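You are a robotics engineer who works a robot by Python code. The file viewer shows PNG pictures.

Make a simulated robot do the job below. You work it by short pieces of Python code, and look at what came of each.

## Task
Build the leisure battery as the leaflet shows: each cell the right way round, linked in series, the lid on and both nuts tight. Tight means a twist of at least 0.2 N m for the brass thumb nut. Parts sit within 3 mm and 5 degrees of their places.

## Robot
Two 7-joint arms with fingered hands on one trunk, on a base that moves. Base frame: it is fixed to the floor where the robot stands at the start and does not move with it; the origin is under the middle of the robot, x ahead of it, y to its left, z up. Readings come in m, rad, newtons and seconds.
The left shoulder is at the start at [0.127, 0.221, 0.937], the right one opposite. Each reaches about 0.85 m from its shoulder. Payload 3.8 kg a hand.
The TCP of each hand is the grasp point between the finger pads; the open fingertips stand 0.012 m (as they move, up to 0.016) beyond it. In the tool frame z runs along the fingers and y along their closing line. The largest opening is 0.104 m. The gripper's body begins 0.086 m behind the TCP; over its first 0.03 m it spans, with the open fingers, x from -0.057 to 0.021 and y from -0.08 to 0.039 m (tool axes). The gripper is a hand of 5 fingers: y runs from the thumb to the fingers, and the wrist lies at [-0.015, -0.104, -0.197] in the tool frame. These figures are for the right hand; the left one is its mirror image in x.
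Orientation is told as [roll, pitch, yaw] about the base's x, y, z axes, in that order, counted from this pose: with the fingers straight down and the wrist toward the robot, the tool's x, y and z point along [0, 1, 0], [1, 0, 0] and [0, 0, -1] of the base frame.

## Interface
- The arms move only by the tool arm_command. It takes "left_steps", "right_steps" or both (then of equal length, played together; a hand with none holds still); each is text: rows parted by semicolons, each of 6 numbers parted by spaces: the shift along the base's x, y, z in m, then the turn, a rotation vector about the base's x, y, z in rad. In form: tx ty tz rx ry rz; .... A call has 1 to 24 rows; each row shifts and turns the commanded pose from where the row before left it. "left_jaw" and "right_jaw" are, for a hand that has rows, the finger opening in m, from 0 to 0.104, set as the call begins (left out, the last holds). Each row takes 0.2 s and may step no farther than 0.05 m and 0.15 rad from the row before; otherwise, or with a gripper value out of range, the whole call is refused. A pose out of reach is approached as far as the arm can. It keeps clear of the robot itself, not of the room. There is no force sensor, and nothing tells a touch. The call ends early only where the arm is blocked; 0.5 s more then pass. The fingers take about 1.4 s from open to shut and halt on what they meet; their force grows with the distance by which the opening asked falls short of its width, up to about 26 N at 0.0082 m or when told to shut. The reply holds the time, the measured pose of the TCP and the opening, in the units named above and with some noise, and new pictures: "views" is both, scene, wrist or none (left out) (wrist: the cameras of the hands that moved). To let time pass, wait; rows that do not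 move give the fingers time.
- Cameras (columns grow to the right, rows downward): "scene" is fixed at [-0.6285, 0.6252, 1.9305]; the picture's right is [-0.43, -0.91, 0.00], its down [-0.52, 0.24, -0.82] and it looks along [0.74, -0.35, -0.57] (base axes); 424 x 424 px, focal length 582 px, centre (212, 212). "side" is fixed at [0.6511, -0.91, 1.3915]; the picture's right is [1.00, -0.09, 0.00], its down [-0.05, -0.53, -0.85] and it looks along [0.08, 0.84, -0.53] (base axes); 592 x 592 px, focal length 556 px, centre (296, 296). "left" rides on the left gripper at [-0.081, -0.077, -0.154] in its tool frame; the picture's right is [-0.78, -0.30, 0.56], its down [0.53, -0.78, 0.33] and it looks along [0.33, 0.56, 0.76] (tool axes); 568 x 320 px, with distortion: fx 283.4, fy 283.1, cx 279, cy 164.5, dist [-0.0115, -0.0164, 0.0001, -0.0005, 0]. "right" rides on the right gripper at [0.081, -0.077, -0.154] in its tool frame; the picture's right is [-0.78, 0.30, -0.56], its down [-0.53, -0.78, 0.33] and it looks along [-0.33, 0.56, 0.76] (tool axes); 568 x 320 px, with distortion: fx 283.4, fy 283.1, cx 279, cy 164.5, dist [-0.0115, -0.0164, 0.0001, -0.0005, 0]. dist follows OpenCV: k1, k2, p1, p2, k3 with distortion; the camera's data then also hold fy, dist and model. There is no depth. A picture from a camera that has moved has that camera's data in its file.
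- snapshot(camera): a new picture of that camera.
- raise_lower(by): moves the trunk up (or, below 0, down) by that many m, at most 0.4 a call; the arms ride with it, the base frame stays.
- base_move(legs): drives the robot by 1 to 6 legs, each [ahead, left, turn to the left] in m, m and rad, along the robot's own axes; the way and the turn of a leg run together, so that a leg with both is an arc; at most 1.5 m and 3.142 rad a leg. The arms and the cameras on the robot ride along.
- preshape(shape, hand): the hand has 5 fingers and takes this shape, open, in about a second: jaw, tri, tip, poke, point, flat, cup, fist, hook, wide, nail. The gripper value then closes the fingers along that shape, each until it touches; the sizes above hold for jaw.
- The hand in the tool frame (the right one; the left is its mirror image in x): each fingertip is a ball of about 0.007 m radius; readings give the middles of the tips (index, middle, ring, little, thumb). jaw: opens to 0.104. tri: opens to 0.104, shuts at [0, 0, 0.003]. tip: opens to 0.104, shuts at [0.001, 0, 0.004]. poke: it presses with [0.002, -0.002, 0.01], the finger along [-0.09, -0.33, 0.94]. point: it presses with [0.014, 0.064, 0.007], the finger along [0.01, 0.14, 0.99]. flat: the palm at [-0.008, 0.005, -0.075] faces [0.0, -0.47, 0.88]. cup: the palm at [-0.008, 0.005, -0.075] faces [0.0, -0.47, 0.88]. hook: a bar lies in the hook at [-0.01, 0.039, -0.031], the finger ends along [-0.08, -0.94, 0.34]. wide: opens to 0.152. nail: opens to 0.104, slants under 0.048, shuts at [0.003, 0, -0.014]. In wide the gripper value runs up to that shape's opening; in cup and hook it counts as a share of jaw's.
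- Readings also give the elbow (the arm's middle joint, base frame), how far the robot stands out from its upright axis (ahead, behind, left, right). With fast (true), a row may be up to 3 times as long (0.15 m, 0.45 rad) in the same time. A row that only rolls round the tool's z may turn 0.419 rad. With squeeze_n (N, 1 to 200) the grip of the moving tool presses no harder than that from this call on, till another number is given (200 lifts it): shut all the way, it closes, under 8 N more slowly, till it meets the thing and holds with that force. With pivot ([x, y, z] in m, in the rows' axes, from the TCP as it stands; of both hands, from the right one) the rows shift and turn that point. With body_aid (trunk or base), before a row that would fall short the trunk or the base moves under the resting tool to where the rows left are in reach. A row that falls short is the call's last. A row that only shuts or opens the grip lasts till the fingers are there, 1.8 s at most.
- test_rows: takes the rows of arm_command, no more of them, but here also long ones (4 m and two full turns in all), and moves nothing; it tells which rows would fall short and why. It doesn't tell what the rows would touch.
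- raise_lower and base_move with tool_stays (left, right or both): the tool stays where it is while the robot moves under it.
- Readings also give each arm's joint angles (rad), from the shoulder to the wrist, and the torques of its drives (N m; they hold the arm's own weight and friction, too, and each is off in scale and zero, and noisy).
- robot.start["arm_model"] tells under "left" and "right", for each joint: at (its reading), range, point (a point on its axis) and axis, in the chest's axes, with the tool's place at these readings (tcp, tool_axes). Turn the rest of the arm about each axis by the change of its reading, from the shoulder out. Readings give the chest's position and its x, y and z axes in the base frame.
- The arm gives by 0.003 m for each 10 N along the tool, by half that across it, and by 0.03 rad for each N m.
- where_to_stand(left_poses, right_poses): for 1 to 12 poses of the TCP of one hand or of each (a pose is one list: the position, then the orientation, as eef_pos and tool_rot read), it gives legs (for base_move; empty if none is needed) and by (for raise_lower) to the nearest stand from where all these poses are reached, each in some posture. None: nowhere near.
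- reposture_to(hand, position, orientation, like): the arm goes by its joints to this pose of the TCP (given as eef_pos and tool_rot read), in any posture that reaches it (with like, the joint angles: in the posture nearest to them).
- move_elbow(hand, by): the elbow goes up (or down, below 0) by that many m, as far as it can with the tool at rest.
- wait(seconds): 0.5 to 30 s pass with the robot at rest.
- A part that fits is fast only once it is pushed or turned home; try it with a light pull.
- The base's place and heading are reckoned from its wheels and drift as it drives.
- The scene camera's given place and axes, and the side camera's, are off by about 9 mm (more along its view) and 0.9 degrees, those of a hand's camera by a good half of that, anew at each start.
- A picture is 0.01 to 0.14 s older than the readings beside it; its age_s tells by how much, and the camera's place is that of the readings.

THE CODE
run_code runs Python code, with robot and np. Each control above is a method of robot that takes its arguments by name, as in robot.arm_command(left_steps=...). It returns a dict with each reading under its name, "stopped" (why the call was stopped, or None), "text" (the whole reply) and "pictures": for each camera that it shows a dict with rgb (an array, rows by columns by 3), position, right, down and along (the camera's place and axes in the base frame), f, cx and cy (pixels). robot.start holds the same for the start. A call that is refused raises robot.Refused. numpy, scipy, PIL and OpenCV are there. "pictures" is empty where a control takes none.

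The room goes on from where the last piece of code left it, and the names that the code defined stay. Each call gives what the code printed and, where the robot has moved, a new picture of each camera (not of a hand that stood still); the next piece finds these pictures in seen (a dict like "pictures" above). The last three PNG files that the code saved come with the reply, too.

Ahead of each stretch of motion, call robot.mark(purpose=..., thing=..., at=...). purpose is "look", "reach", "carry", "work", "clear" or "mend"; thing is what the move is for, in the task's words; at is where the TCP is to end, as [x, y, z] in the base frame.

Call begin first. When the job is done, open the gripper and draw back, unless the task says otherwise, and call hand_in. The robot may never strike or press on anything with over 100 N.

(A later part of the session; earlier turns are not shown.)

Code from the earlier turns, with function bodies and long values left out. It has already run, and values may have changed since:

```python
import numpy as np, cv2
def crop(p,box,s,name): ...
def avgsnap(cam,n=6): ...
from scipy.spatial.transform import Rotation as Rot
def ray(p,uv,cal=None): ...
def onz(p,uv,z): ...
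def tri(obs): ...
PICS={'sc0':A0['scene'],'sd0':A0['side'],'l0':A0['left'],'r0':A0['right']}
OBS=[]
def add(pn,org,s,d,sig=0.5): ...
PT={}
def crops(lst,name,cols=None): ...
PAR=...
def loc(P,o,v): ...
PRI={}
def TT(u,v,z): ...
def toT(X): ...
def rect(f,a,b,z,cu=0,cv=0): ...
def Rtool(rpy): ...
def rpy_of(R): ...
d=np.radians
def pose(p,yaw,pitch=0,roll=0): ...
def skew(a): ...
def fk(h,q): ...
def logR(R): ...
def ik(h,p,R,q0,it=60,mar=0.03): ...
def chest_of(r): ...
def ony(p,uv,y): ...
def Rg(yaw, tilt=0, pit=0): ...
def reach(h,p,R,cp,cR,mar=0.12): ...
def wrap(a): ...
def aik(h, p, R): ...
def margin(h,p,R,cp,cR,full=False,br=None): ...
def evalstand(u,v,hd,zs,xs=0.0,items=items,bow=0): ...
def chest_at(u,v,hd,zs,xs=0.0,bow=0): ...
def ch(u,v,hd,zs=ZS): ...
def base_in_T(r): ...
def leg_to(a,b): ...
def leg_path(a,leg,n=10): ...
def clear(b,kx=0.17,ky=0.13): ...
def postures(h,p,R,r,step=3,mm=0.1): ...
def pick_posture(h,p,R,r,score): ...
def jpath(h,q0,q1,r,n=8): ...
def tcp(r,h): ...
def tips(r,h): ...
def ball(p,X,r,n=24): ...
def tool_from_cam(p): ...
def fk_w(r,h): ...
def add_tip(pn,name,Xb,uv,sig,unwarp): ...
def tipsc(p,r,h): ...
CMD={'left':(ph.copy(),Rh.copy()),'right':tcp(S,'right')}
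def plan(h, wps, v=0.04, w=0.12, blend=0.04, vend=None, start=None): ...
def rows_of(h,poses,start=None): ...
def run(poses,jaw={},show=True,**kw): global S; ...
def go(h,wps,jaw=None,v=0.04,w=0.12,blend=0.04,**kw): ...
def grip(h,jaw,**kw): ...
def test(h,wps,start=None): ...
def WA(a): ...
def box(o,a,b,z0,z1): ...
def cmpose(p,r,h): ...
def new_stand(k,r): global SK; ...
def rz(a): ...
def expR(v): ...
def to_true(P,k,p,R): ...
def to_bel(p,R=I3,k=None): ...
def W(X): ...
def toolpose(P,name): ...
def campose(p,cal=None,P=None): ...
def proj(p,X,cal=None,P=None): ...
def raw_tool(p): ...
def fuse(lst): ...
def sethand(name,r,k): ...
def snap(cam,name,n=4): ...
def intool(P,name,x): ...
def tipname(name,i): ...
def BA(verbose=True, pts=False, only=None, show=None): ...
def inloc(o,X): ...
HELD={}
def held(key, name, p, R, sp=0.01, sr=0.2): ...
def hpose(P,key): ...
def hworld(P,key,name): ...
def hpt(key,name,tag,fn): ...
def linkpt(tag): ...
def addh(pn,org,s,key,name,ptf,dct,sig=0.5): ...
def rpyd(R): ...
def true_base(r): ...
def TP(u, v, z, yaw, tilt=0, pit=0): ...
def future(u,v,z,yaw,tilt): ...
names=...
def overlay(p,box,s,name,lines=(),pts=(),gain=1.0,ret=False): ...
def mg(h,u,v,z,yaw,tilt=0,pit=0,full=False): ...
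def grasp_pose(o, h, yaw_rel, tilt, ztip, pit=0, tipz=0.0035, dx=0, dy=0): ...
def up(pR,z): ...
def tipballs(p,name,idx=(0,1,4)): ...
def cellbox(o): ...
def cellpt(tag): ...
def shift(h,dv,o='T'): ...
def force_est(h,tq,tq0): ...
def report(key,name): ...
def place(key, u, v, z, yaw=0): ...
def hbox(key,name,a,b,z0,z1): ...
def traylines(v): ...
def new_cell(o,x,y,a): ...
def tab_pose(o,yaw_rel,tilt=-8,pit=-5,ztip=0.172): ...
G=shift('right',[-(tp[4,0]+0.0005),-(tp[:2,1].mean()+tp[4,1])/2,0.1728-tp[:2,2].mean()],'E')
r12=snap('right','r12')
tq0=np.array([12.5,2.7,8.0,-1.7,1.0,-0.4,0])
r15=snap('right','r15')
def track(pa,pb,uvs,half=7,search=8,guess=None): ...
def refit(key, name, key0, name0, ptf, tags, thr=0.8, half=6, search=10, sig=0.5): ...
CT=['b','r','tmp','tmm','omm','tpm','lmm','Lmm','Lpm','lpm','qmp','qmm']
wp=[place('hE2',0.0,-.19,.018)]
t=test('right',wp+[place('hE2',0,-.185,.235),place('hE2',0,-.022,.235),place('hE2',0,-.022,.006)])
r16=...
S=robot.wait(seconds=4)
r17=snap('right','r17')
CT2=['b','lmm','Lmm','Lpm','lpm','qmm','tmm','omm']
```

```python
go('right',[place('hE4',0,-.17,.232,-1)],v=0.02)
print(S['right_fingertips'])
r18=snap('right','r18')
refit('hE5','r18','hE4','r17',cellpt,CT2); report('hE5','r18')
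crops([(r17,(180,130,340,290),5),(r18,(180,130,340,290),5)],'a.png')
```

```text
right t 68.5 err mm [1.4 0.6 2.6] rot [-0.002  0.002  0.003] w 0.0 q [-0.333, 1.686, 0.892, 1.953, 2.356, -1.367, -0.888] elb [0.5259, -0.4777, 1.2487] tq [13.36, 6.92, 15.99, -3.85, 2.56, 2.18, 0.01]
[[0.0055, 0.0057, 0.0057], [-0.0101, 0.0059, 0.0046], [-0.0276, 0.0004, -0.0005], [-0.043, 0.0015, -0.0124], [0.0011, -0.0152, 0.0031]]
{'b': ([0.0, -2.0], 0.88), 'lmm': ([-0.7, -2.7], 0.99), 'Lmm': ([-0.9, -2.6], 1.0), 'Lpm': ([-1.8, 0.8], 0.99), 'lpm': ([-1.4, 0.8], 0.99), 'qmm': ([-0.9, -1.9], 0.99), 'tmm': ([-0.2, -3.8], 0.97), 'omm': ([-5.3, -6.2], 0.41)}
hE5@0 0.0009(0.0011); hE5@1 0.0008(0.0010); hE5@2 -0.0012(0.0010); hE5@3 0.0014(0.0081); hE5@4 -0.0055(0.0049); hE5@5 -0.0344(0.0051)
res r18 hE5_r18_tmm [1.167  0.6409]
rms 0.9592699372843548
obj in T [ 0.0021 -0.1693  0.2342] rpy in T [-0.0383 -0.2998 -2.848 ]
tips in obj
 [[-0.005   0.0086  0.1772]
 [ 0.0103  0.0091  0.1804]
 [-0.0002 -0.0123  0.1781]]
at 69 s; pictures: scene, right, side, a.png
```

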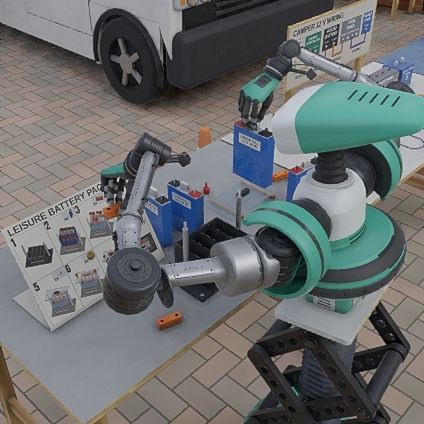

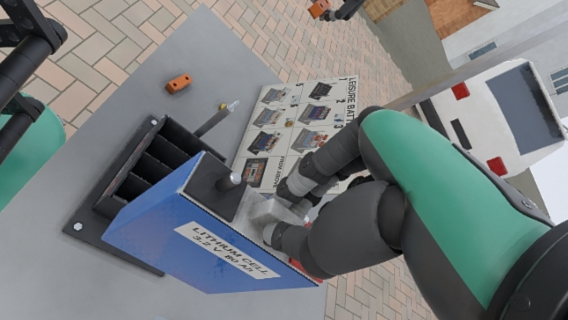

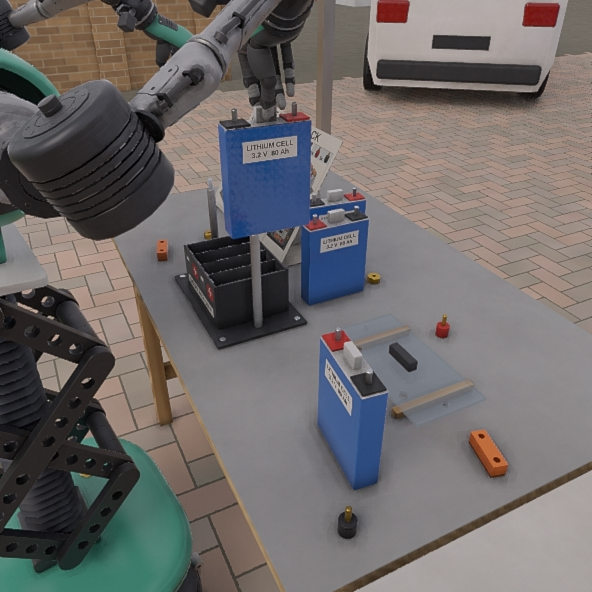

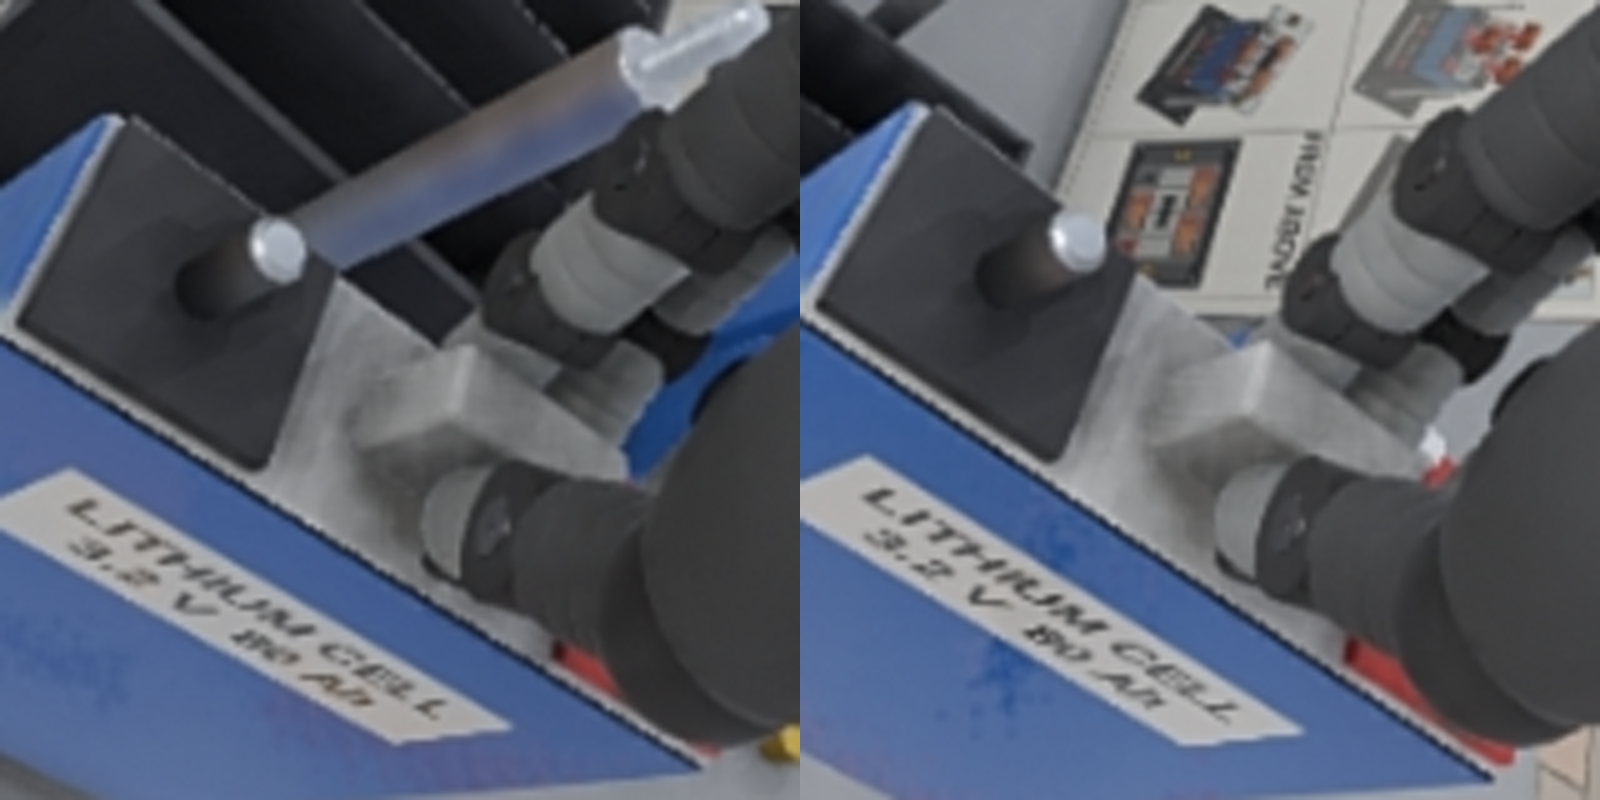

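```python
go('right',[place('hE5',0,-.066,.232),place('hE5',0,-.024,.195),place('hE5',0,-.022,.106)],v=0.02,blend=0.025)
print(S['right_fingertips'])
r19=snap('right','r19'); sd19=snap('side','sd19',6)
refit('hE6','r19','hE5','r18',cellpt,CT2); report('hE6','r19')
overlay(r19,(0,80,340,320),4,'a.png',lines=hbox('hE6','r19',PAR['cl'],PAR['cw'],0,PAR['ch'])+traylines(-.022),pts=[PT[n] for n in names],gain=1.5)
overlay(sd19,(170,150,310,310),7,'b.png',lines=hbox('hE6','r19',PAR['cl'],PAR['cw'],0,PAR['ch'])+traylines(-.022),gain=1.5)
```

```text
right t 72.0 err mm [ 0.5 -0.   0.1] rot [-0.001  0.001 -0.   ] w 0.0 q [-0.663, 2.021, 0.826, 2.149, 2.293, -0.745, -0.838] elb [0.5738, -0.4089, 1.2987] tq [16.66, 2.31, 16.57, -4.01, 2.02, 2.21, 0.08]
[[0.0055, 0.0057, 0.0057], [-0.0101, 0.0059, 0.0046], [-0.0276, 0.0004, -0.0005], [-0.043, 0.0015, -0.0124], [0.0016, -0.0155, 0.003]]
{'b': ([-1.3, -0.6], 0.93), 'lmm': ([-0.1, -0.6], 0.93), 'Lmm': ([-0.9, -0.7], 0.99), 'Lpm': ([-0.8, 1.0], 0.92), 'lpm': ([-0.3, 1.2], 0.98), 'qmm': ([-1.5, -0.7], 0.99), 'tmm': ([-1.0, -1.3], 0.96)}
hE6@0 0.0020(0.0011); hE6@1 0.0002(0.0010); hE6@2 -0.0008(0.0010); hE6@3 0.0023(0.0082); hE6@4 -0.0132(0.0051); hE6@5 -0.0207(0.0052)
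res r19 hE6_r19_tmm [1.1482 0.6085]
rms 0.9593551200052252
obj in T [ 0.0027 -0.0224  0.1064] rpy in T [ 0.1279 -0.6814 -1.2133]
tips in obj
 [[-0.0049  0.0087  0.178 ]
 [ 0.0105  0.0095  0.181 ]
 [-0.0001 -0.0125  0.1789]]
at 72 s; pictures: scene, right, side, a.png, b.png
```

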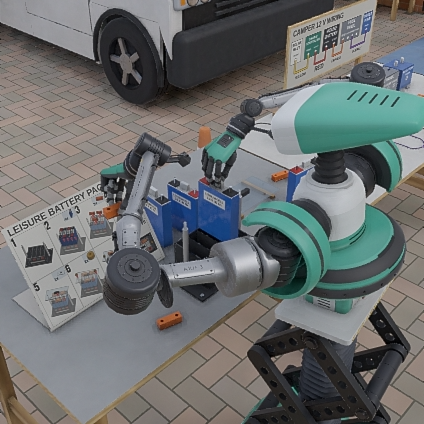

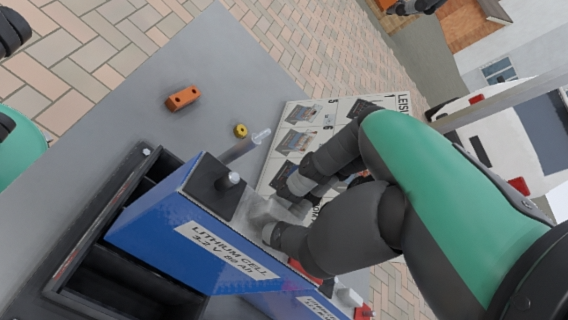

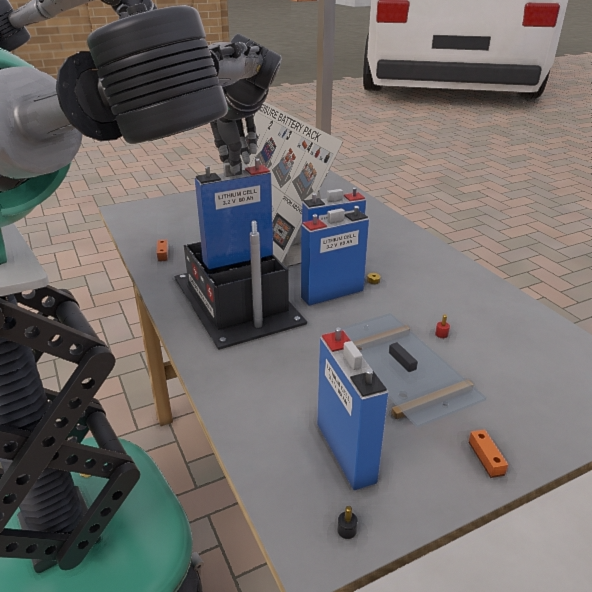

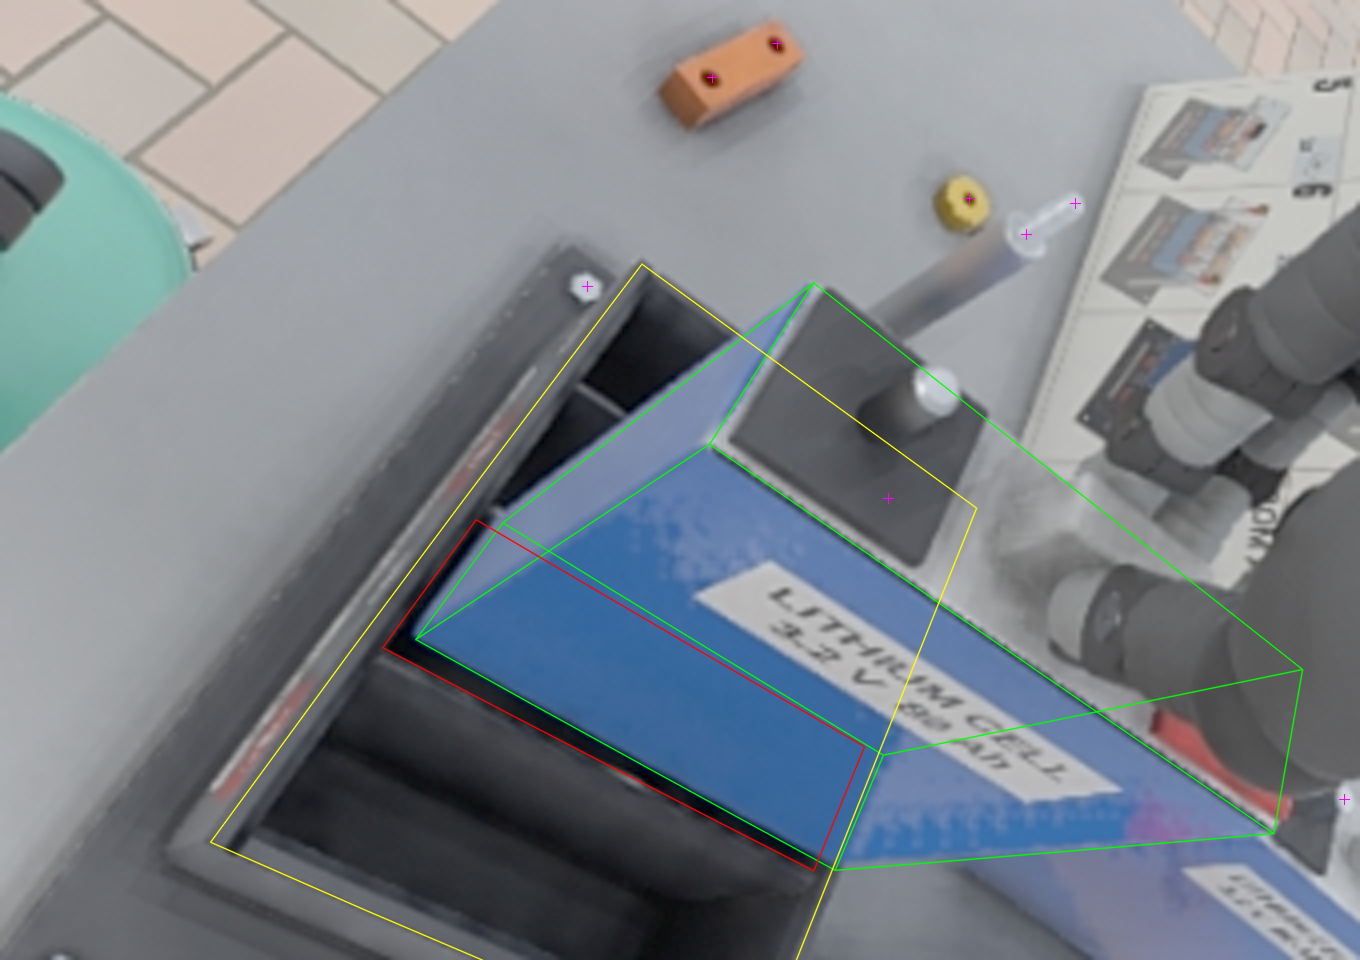

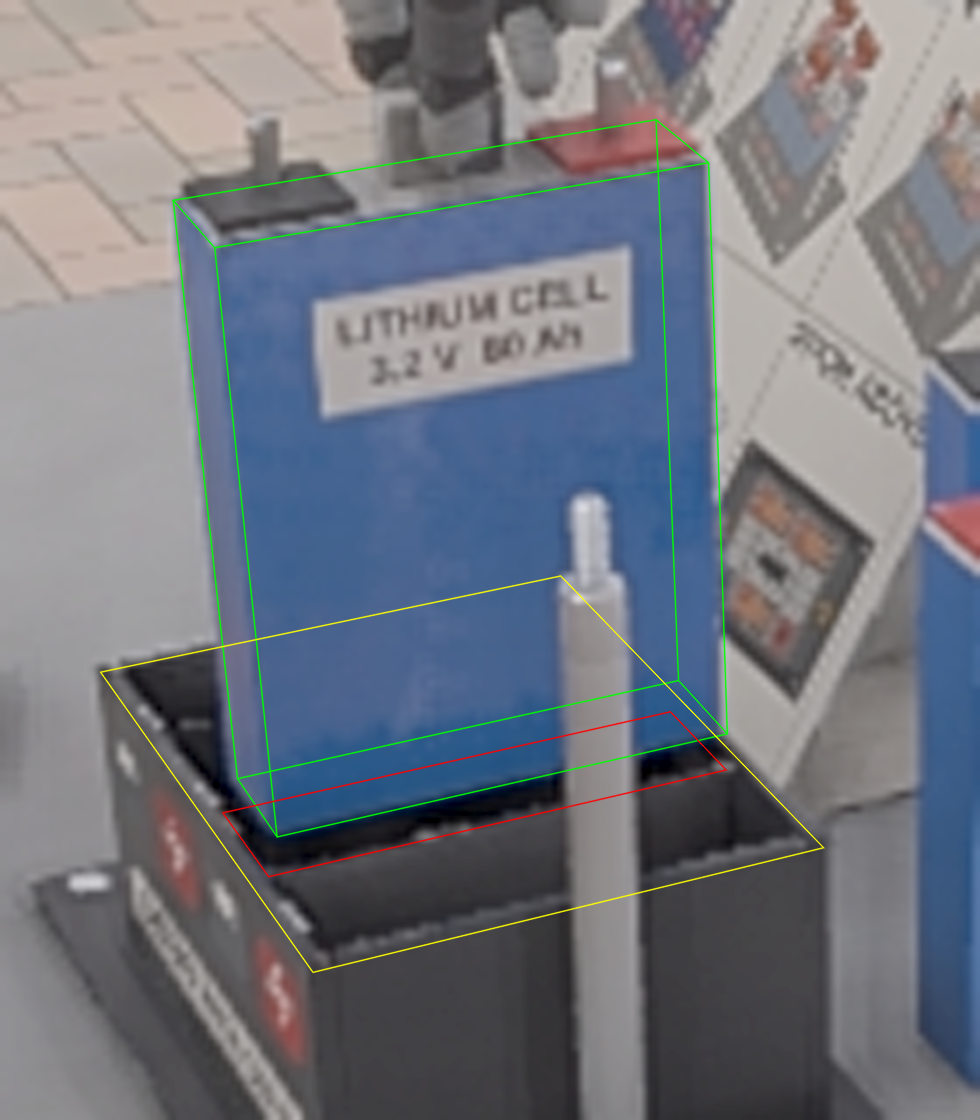

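```python
addh('sd19',(170,150),7,'hE6','r19',cellpt,dict(omm=(270,838),opm=(722,733),Lmm=(313,300),lmm=(323,419),Lpm=(630,246),lpm=(633,358),b=(263,120),r=(612,66)),0.5)
addh('r19',(0,80),4,'hE6','r19',cellpt,dict(omm=(412,635),opm=(833,870)),0.6)
add('r19',(0,80),4,dict(bFL=(585,287),sL=(1026,234),pL=(1075,203),L1a=(776,44),L1b=(710,77)),0.5)
BA(only=['r19','sd19'],show=['hE6@']); report('hE6','r19')
def objcmd(key,name,u,v,z,yaw=0,level=0.0):
    # commanded pose that moves the held object (as measured in picture name) to (u,v,z,yaw); level: share of the tilt to take out
    p,R=hworld(PAR,key,name); h=PICS[name]['cam']; c=PICS[name]['cmd']
    e=rpyd(rz(-PAR['T_a'])@R); Rn=rz(PAR['T_a'])@Rot.from_euler('xyz',[e[0]*(1-level),e[1]*(1-level),yaw],degrees=True).as_matrix()
    pb,Rb=to_bel(p,R); pn,Rnb=to_bel(TT(u,v,z),Rn); D=Rnb@Rb.T
    return pn+D@(c[0]-pb),D@c[1]
a=objcmd('hE6','r19',0,-.022,.101); b=objcmd('hE6','r19',0,-.022,.07,0,.5)
print(a[0]-CMD['right'][0],b[0]-CMD['right'][0])
tq0=np.array(S['right_joint torques'])
go('right',[a,b],v=0.008,blend=0.004)
print(force_est('right',S['right_joint torques'],tq0))
r20=snap('right','r20')
refit('hE7','r20','hE6','r19',cellpt,CT2[:7]); report('hE7','r20')
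```

```text
hE6@0 0.0006(0.0004); hE6@1 0.0001(0.0004); hE6@2 0.0004(0.0005); hE6@3 0.0056(0.0030); hE6@4 -0.0075(0.0021); hE6@5 -0.0187(0.0036)
res r19 hE6_r19_tmm [1.0401 0.5122]
rms 0.7522211524914124
obj in T [ 0.0017 -0.0224  0.1078] rpy in T [ 0.3248 -0.3423 -1.1128]
tips in obj
 [[-0.0045  0.0094  0.1768]
 [ 0.0108  0.0102  0.1799]
 [ 0.0003 -0.0118  0.1778]]
[-0.0017 -0.0003 -0.0068] [-0.0014  0.0004 -0.0378]
right t 74.1 err mm [0.6 0.6 1.2] rot [0.001 0.004 0.002] w 0.0 q [-0.745, 2.032, 0.794, 2.157, 2.265, -0.67, -0.897] elb [0.5782, -0.4061, 1.2914] tq [16.97, 1.88, 16.82, -2.88, 1.96, 2.22, 0.07]
(np.float64(0.4782643126463079), array([-1.9632, -1.9251,  2.0213]))
{'b': ([-0.9, 0.1], 0.98), 'lmm': ([-0.9, 1.7], 0.97), 'Lmm': ([-0.4, 1.2], 0.97), 'Lpm': ([-0.1, 0.7], 0.96), 'lpm': ([-0.2, 1.1], 0.99), 'qmm': ([-0.5, 0.5], 0.99), 'tmm': ([-0.7, 0.7], 0.97)}
hE7@0 0.0019(0.0011); hE7@1 -0.0030(0.0010); hE7@2 -0.0015(0.0010); hE7@3 -0.0202(0.0082); hE7@4 -0.0094(0.0051); hE7@5 0.0011(0.0051)
res r20 hE7_r20_tmm [1.05   0.6649]
rms 0.9800751966366699
obj in T [ 0.0003 -0.0229  0.0688] rpy in T [-0.8091 -0.6321  0.2019]
tips in obj
 [[-0.0063  0.0093  0.1794]
 [ 0.0107  0.0095  0.1815]
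 [ 0.0001 -0.0124  0.179 ]]
at 74 s; pictures: scene, right, side
```

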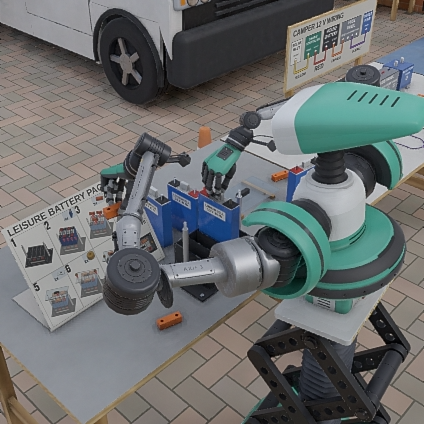

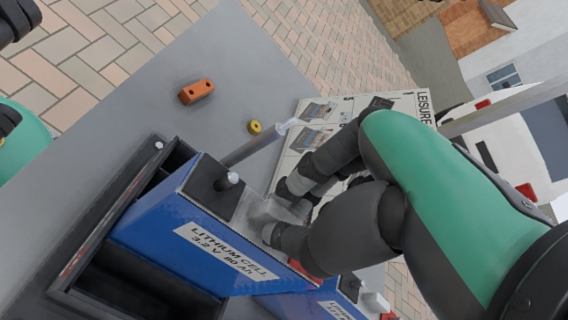

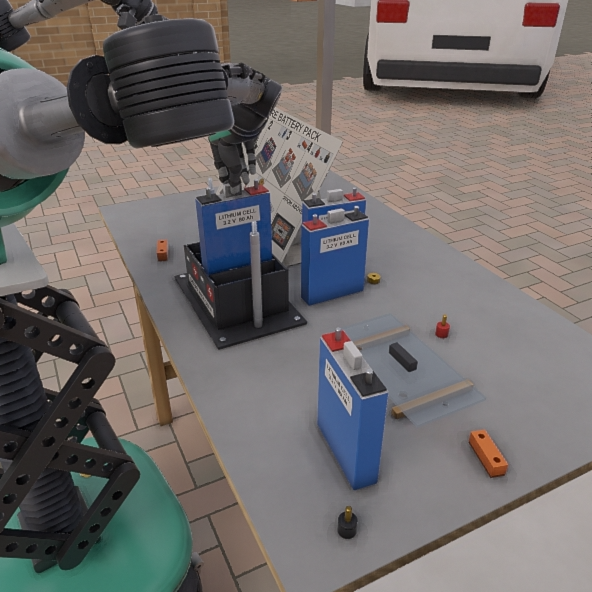

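```python
b=objcmd('hE7','r20',0,-.022,.002,0,.5)
tq0=np.array(S['right_joint torques'])
go('right',[b],v=0.013)
print(force_est('right',S['right_joint torques'],tq0))
r21=snap('right','r21'); sd21=snap('side','sd21',6)
refit('hE8','r21','hE7','r20',cellpt,CT2[:7]); report('hE8','r21')
overlay(sd21,(170,150,310,310),7,'b.png',lines=hbox('hE8','r21',PAR['cl'],PAR['cw'],0,PAR['ch'])+traylines(-.022),gain=1.5)
```

```text
right t 76.1 err mm [-0.6  2.1  5.6] rot [ 0.003 -0.004  0.001] w 0.0 q [-0.888, 2.061, 0.747, 2.14, 2.211, -0.529, -0.97] elb [0.5924, -0.3919, 1.2743] tq [11.17, 2.84, 11.38, -0.65, 1.18, 0.96, -0.05]
(np.float64(-15.401772389758188), array([ -3.1263,  -0.4024, -13.8725]))
{'b': ([0.9, -0.3], 0.84), 'lmm': ([-0.1, -0.6], 0.99), 'Lmm': ([0.4, -0.8], 0.98), 'Lpm': ([-0.2, -0.2], 0.99), 'lpm': ([-0.1, -0.1], 0.98), 'qmm': ([0.7, -0.7], 0.99), 'tmm': ([1.0, -0.7], 0.97)}
hE8@0 -0.0009(0.0011); hE8@1 -0.0002(0.0011); hE8@2 0.0001(0.0010); hE8@3 -0.0032(0.0082); hE8@4 0.0062(0.0051); hE8@5 -0.0027(0.0052)
res r21 hE8_r21_tmm [0.9772 0.581 ]
rms 0.9645744403788556
obj in T [ 0.0009 -0.0211  0.0067] rpy in T [-0.6902 -0.4252 -0.2248]
tips in obj
 [[-0.0076  0.0079  0.1786]
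 [ 0.012   0.009   0.1825]
 [-0.0001 -0.0127  0.1789]]
at 76 s; pictures: scene, right, side, b.png
```

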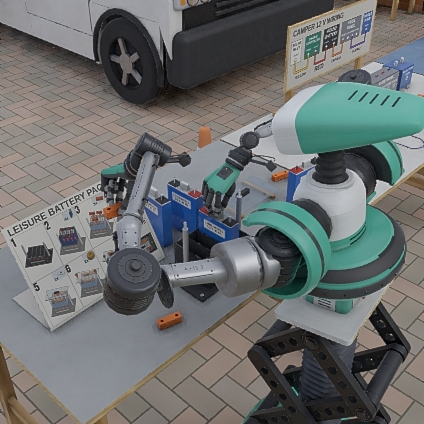

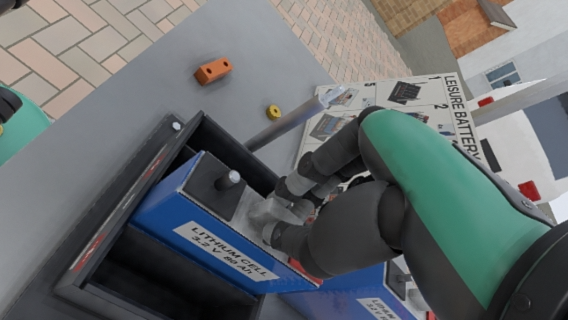

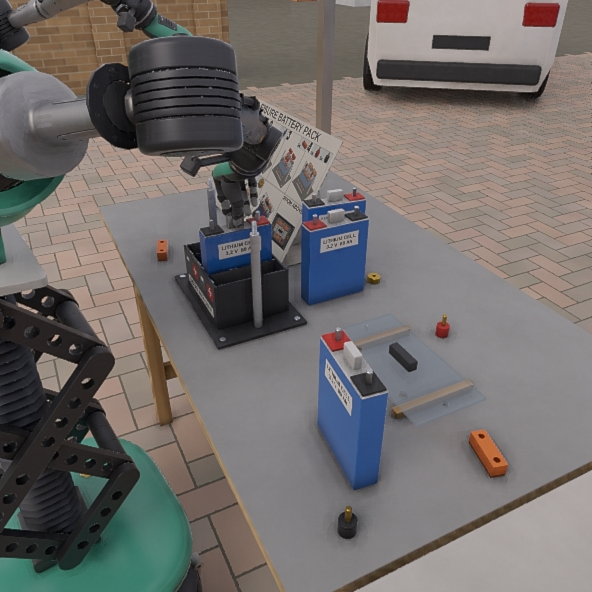

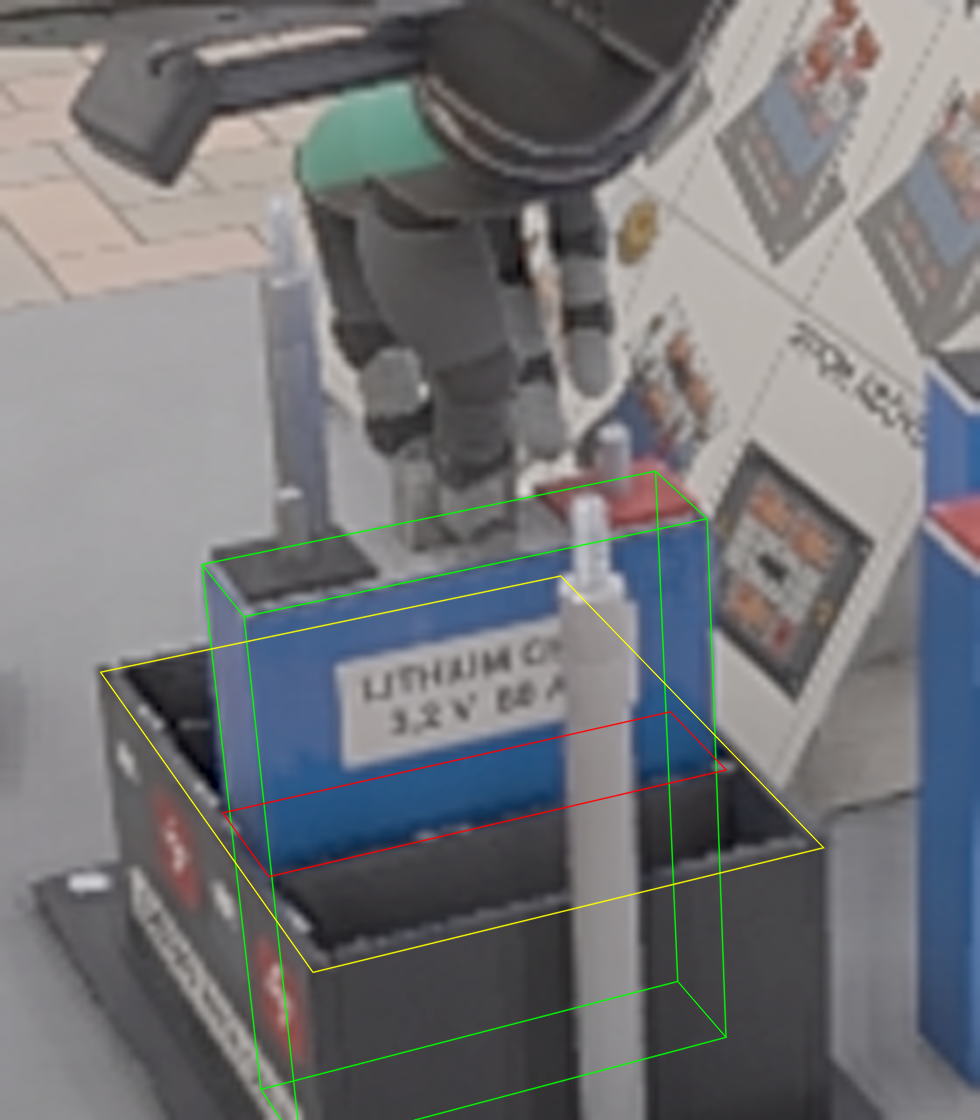

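```python
def tab_pose(o,yaw_rel,tilt,pit,zth=0.1748):
    R=rz(PAR[o+'_a'])@Rg(yaw_rel,tilt,pit)
    p=loc(PAR,o,[0,0,0])-R@np.array([-0.0015,-0.002,0.0035]); p[2]=PAR['zt']+zth-(R@np.array([0,-0.015,0.003]))[2]
    return p,R
def release(h,jaw,dz=0.0,n=3,**kw):
    c=CMD[h]; return run({h:[up(c,dz)]*n},{h:jaw},**kw)
def letgo_and(h,jaw,dz,wps,n=3,v=0.04,blend=0.03,w=0.12):
    c=up(CMD[h],dz); return run({h:[c]*n+plan(h,wps,v,w,blend,start=c)},{h:jaw})
G=to_bel(*tab_pose('B',-90,-8,0))
robot.mark(purpose='clear',thing='cell',at=up(CMD['right'],0.045)[0].tolist())
letgo_and('right',0.03,0.005,[up(CMD['right'],0.045)],v=0.02)
robot.mark(purpose='reach',thing='second cell',at=G[0].tolist())
go('right',[up(G,0.055),up(G,0.02)],v=0.04,blend=0.02)
r22=snap('right','r22'); sd22=snap('side','sd22',6)
overlay(r22,(90,120,370,320),5,'a.png',lines=tipballs(r22,'r22',range(5)),pts=[PT[n] for n in PT if n[0]=='B' and n[1] in'rbtoLlq'])
print(inloc('B',[intool(PAR,'r22',x) for x in PICS['r22']['tips']]))
```

```text
right t 78.8 err mm [0.8 2.5 0.8] rot [-0.002 -0.002  0.002] w 0.0307 q [-0.803, 2.039, 0.782, 2.145, 2.246, -0.627, -0.929] elb [0.5866, -0.4037, 1.2841] tq [10.17, 3.05, 9.64, -1.72, 0.71, 0.79, -0.06]
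right t 80.8 err mm [-2.   1.6  0.9] rot [-0.004  0.002  0.005] w 0.0307 q [-1.159, 2.372, 0.977, 1.346, 2.485, -0.878, -1.3] elb [0.6314, -0.3028, 1.2612] tq [17.02, 1.16, 9.58, -2.31, 0.77, 0.5, -0.02]
[[ 0.009  -0.0259  0.1941]
 [-0.0079 -0.0266  0.1967]
 [-0.0237 -0.0261  0.203 ]
 [-0.0372 -0.0288  0.2164]
 [ 0.0033  0.0178  0.1966]]
at 81 s; pictures: scene, right, side, a.png
```

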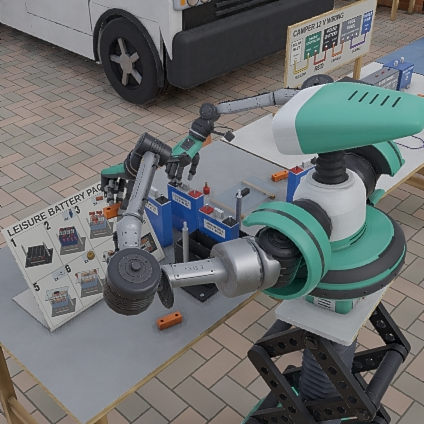

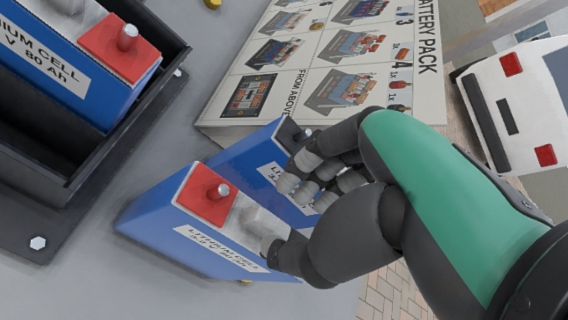

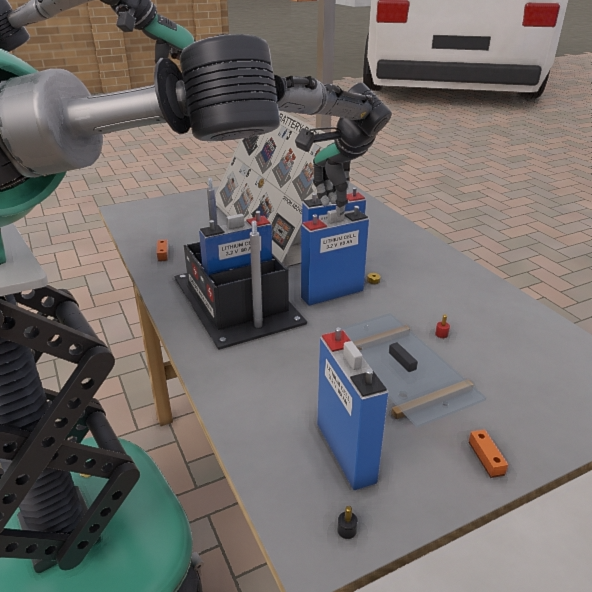

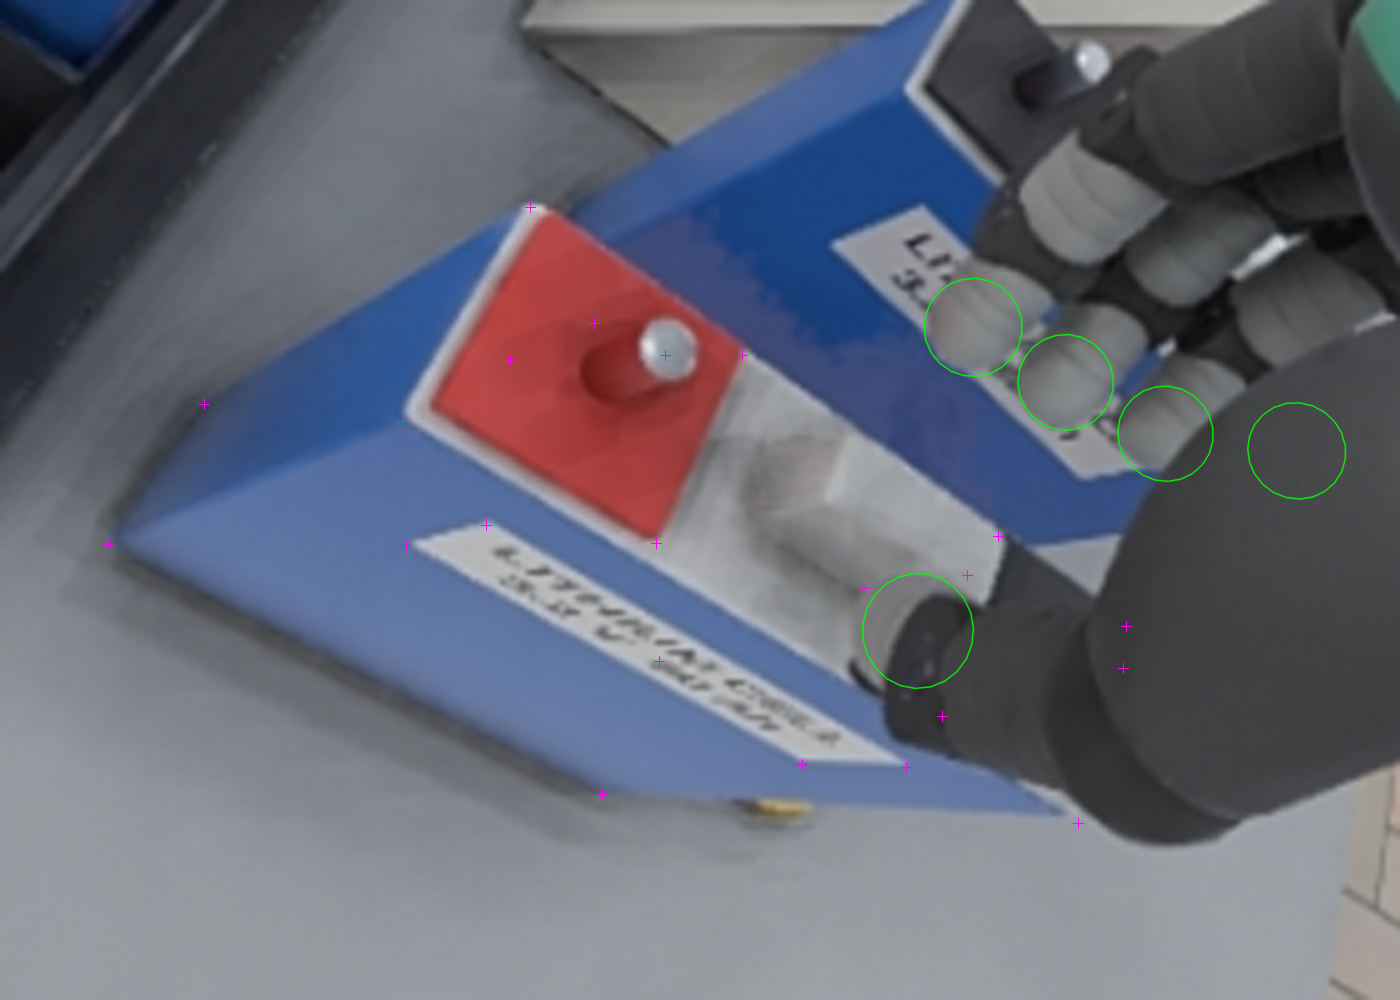

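```python
add('r22',(90,120),5,dict(Br=(667,349),Btpm=(534,203),Btpp=(406,412),Blpp=(411,543),BLpp=(488,522),BLmp=(905,763),Blmp=(802,760),Bqpm=(745,348),Bqpp=(658,539),Bopp=(115,541),Ab=(1092,62),Atmm=(906,91),Almm=(831,244),ALmm=(922,204)),0.5)
BA(only=['r22'],show=['zzz'],verbose=False)
tp=inloc('B',[intool(PAR,'r22',x) for x in PICS['r22']['tips']]); print(tp)
G=shift('right',[0.0015-tp[4,0],-0.003-(tp[:2,1].mean()+tp[4,1])/2,0.1748-tp[4,2]],'B'); print(G[0]-CMD['right'][0])
go('right',[G],v=0.01)
grip('right',0.0); print(S['right_fingertips'])
r23=snap('right','r23')
robot.mark(purpose='carry',thing='second cell',at=up(G,0.025)[0].tolist())
go('right',[up(G,0.025)],v=0.008); print(S['right_fingertips'])
r24=snap('right','r24'); sd24=snap('side','sd24',6)
crop(r24,(90,130,340,300),6,'a.png'); crop(sd24,(290,180,380,310),8,'b.png')
```

```text
[[ 0.009  -0.025   0.1943]
 [-0.0079 -0.0257  0.1969]
 [-0.0237 -0.0252  0.2032]
 [-0.0372 -0.0279  0.2165]
 [ 0.0033  0.0186  0.1968]]
[ 0.0018  0.0003 -0.022 ]
right t 82.1 err mm [-0.3  1.6  1.9] rot [-0.004  0.002  0.005] w 0.0307 q [-1.18, 2.409, 0.913, 1.311, 2.566, -0.834, -1.377] elb [0.6325, -0.2884, 1.2593] tq [17.17, 0.64, 9.29, -2.37, 1.0, 0.45, -0.09]
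right t 83.5 err mm [-0.4 -0.3  0.3] rot [-0.004  0.002  0.005] w 0.0108 q [-1.18, 2.407, 0.911, 1.311, 2.566, -0.834, -1.381] elb [0.6325, -0.2884, 1.2593] tq [16.55, 1.26, 10.38, -2.18, 1.26, 0.42, -0.01]
[[0.0061, 0.0096, 0.0034], [-0.0118, 0.01, 0.0041], [-0.0266, 0.0065, 0.0001], [-0.0433, 0.0096, -0.0118], [0.0005, -0.011, 0.002]]
right t 85.8 err mm [-1.1  2.7  2.5] rot [-0.005  0.004  0.005] w 0.0066 q [-1.127, 2.4, 0.915, 1.33, 2.555, -0.866, -1.339] elb [0.6303, -0.2911, 1.2721] tq [25.58, 0.93, 16.87, -4.44, 2.56, 1.06, 0.05]
[[0.0078, 0.0114, 0.0034], [-0.0116, 0.0088, 0.0039], [-0.0268, 0.0053, -0.0001], [-0.0429, 0.0085, -0.0115], [0.0022, -0.0101, 0.0018]]
at 86 s; pictures: scene, right, side, a.png, b.png
```

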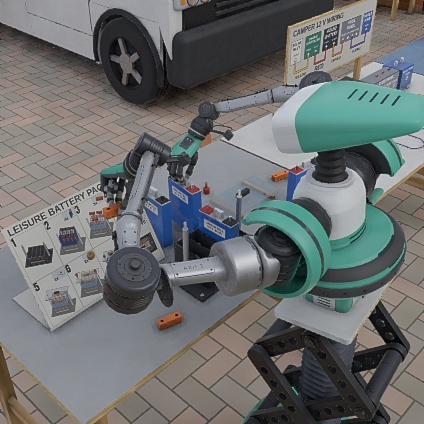

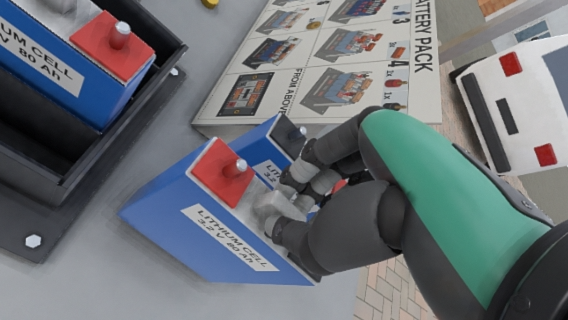

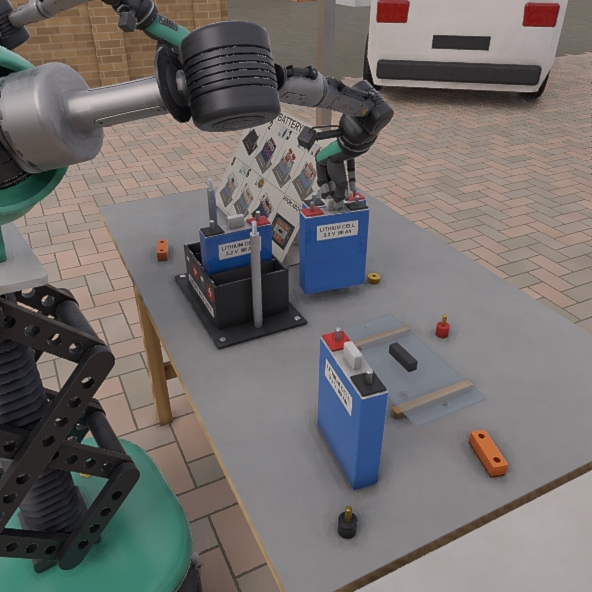

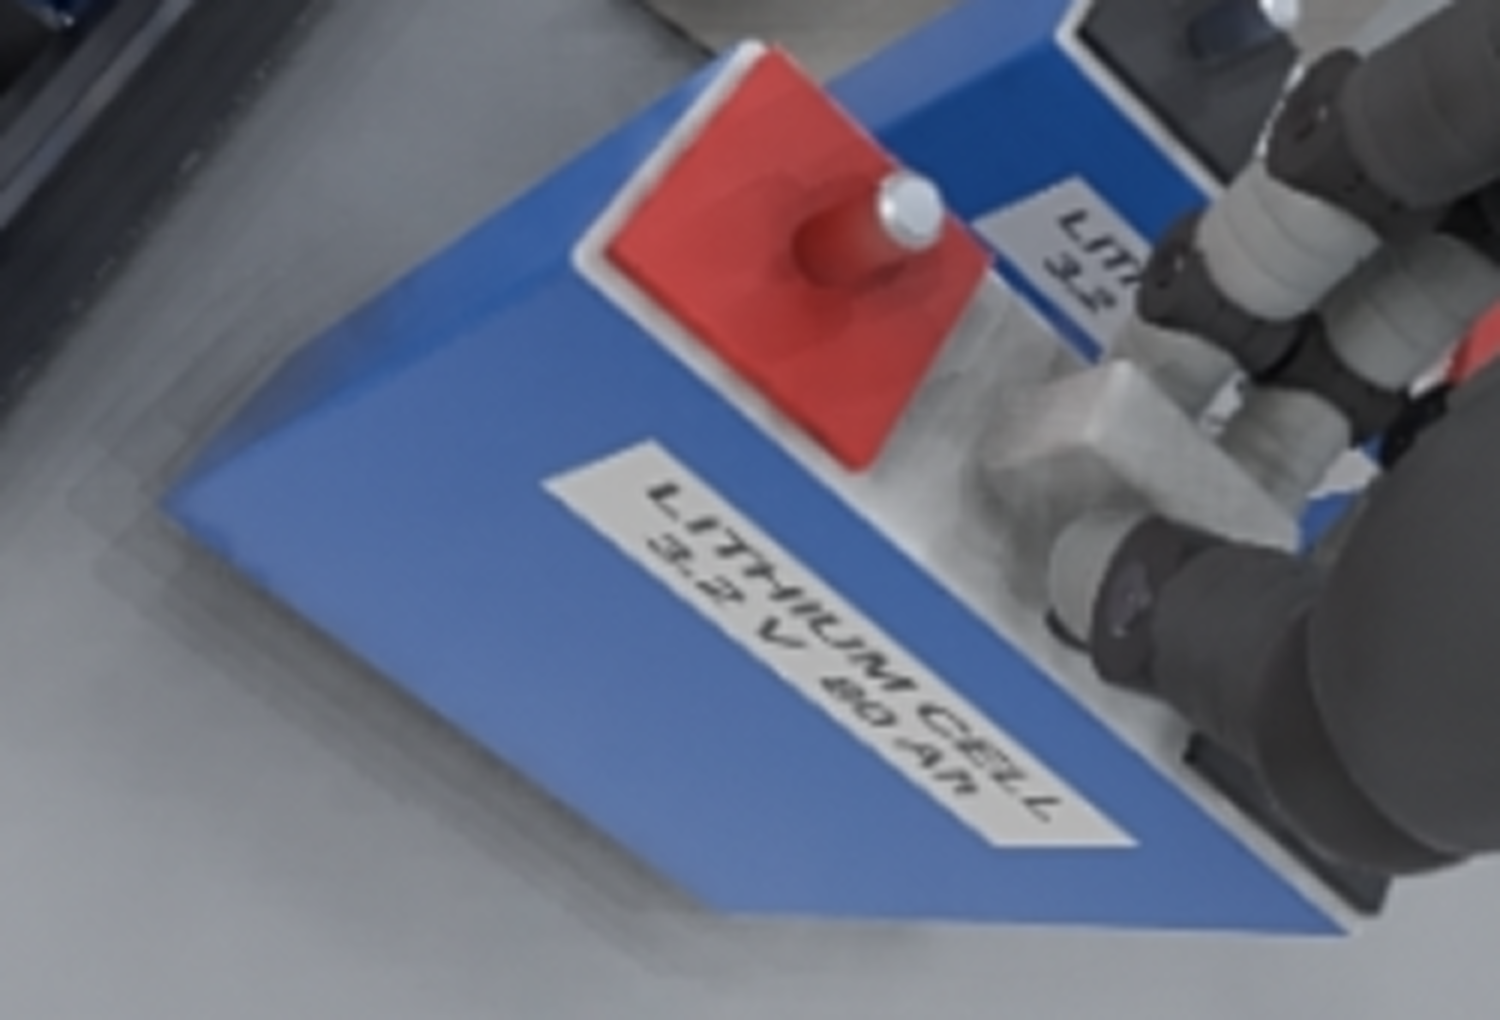

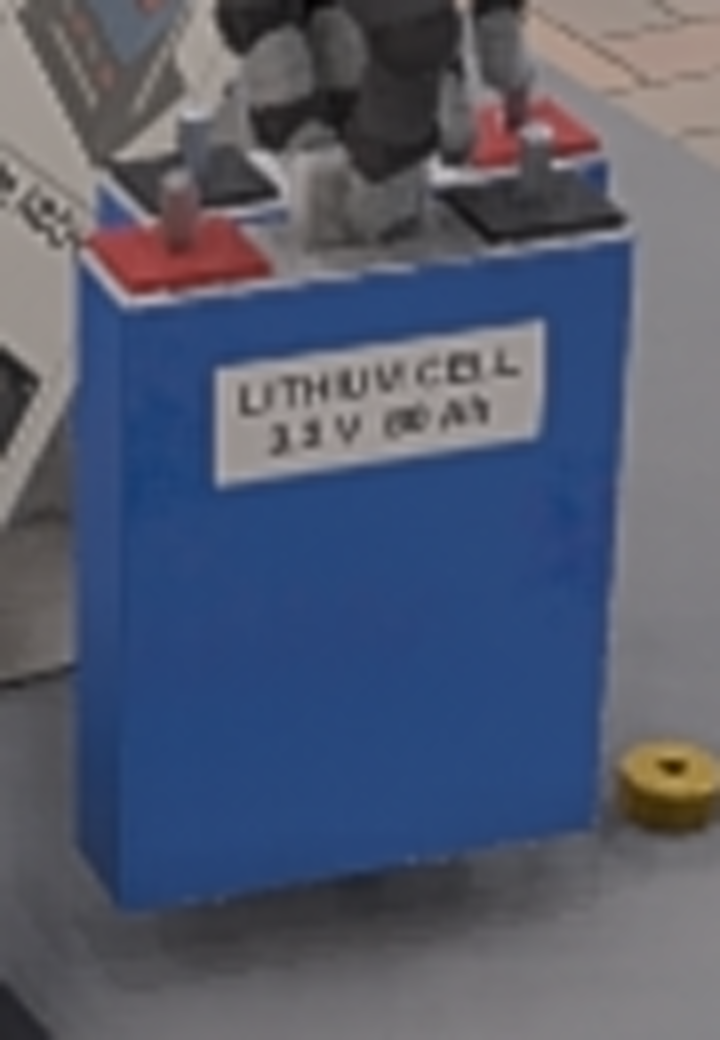

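```python
held('hB','r24',loc(PAR,'B',[0,0,0.025]),rz(PAR['B_a']-np.pi-d(5)))
addh('r24',(90,130),6,'hB','r24',cellpt,dict(b=(911,210),tmp=(752,36),tmm=(572,260),omm=(160,505),opm=(718,912),tpm=(1356,935),lmm=(539,483),Lmm=(651,437),Lpm=(1142,845),lpm=(996,845),qmp=(993,259),qmm=(868,470)),0.5)
addh('sd24',(290,180),8,'hB','r24',cellpt,dict(b=(178,178),r=(536,134),tmp=(80,250),tmm=(126,306),tpm=(636,234),omm=(122,913),opm=(594,829),Lmm=(215,367),lmm=(216,491),Lpm=(547,319),lpm=(541,438)),0.5)
BA(only=['r24','sd24'],show=['hB@']); report('hB','r24')
```

```text
hB@0 -0.0020(0.0004); hB@1 0.0014(0.0004); hB@2 -0.0023(0.0005); hB@3 -0.0197(0.0026); hB@4 0.0023(0.0022); hB@5 -0.0470(0.0028)
rms 0.6421700923670707
obj in T [ 0.1841 -0.0657  0.0223] rpy in T [-1.1439  0.0922 -7.6849]
tips in obj
 [[-0.0074  0.0093  0.1761]
 [ 0.012   0.0094  0.1782]
 [ 0.0008 -0.0113  0.178 ]]
at 86 s; pictures: none, as the robot has not moved
```

```python
wp=[objcmd('hB','r24',0.175,-.071,.111,-1.5,0.5),objcmd('hB','r24',0.03,-.071,.111,-1.5,0.5),objcmd('hB','r24',0.0,-.067,.109,-1.5,0.5)]
end=objcmd('hB','r24',0,-.066,.006,-1.5,0.5)
t=test('right',wp+[end])
if 'every row' in t:
    robot.mark(purpose='carry',thing='second cell',at=end[0].tolist())
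    go('right',wp,v=0.02,blend=0.03); print(S['right_fingertips'])
    r25=snap('right','r25'); sd25=snap('side','sd25',6)
    refit('hB2','r25','hB','r24',cellpt,CT2[:7],search=14); report('hB2','r25')
    overlay(r25,(0,80,340,320),4,'a.png',lines=hbox('hB2','r25',PAR['cl'],PAR['cw'],0,PAR['ch'])+traylines(-.066),pts=[PT[n] for n in names if n[0] in'bpsLn'],gain=1.5)
    overlay(sd25,(170,150,310,310),7,'b.png',lines=hbox('hB2','r25',PAR['cl'],PAR['cw'],0,PAR['ch'])+traylines(-.066),gain=1.5)
```

```text
every row is in reach
right fingertips at the last pose, as now bent (base frame): [[0.622, -0.009, 0.962], [0.639, -0.003, 0.964], [0.654, 0.002, 0.97], [0.666, 0.01, 0.984], [0.637, -0.026, 0.964]]
right t 89.4 err mm [-1.8  1.5  1.9] rot [-0.003  0.004  0.   ] w 0.0035 q [-0.574, 1.955, 0.761, 2.126, 2.281, -0.923, -0.939] elb [0.5639, -0.426, 1.2946] tq [15.86, 3.34, 16.26, -3.88, 2.01, 1.87, 0.05]
[[0.0022, 0.009, 0.003], [-0.0087, 0.0089, 0.0032], [-0.0267, 0.0039, -0.0004], [-0.0428, 0.0063, -0.0121], [-0.0006, -0.0123, 0.0032]]
{'b': ([-3.9, 8.5], 0.89), 'lmm': ([0.1, 7.1], 0.99), 'Lmm': ([-1.0, 7.6], 1.0), 'Lpm': ([-0.0, 2.2], 0.99), 'lpm': ([1.6, 2.7], 0.99), 'qmm': ([-2.2, 6.8], 0.98), 'tmm': ([-2.6, 9.7], 0.96)}
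hB2@0 0.0058(0.0011); hB2@1 -0.0007(0.0011); hB2@2 -0.0039(0.0010); hB2@3 0.0058(0.0085); hB2@4 -0.0173(0.0051); hB2@5 0.0243(0.0054)
rms 0.7164504559511875
obj in T [ 0.0044 -0.0677  0.1053] rpy in T [-0.2581 -0.9131 -0.4162]
tips in obj
 [[-0.0041  0.0095  0.1811]
 [ 0.0066  0.0107  0.1822]
 [ 0.0011 -0.0113  0.181 ]]
at 89 s; pictures: scene, right, side, a.png, b.png
```

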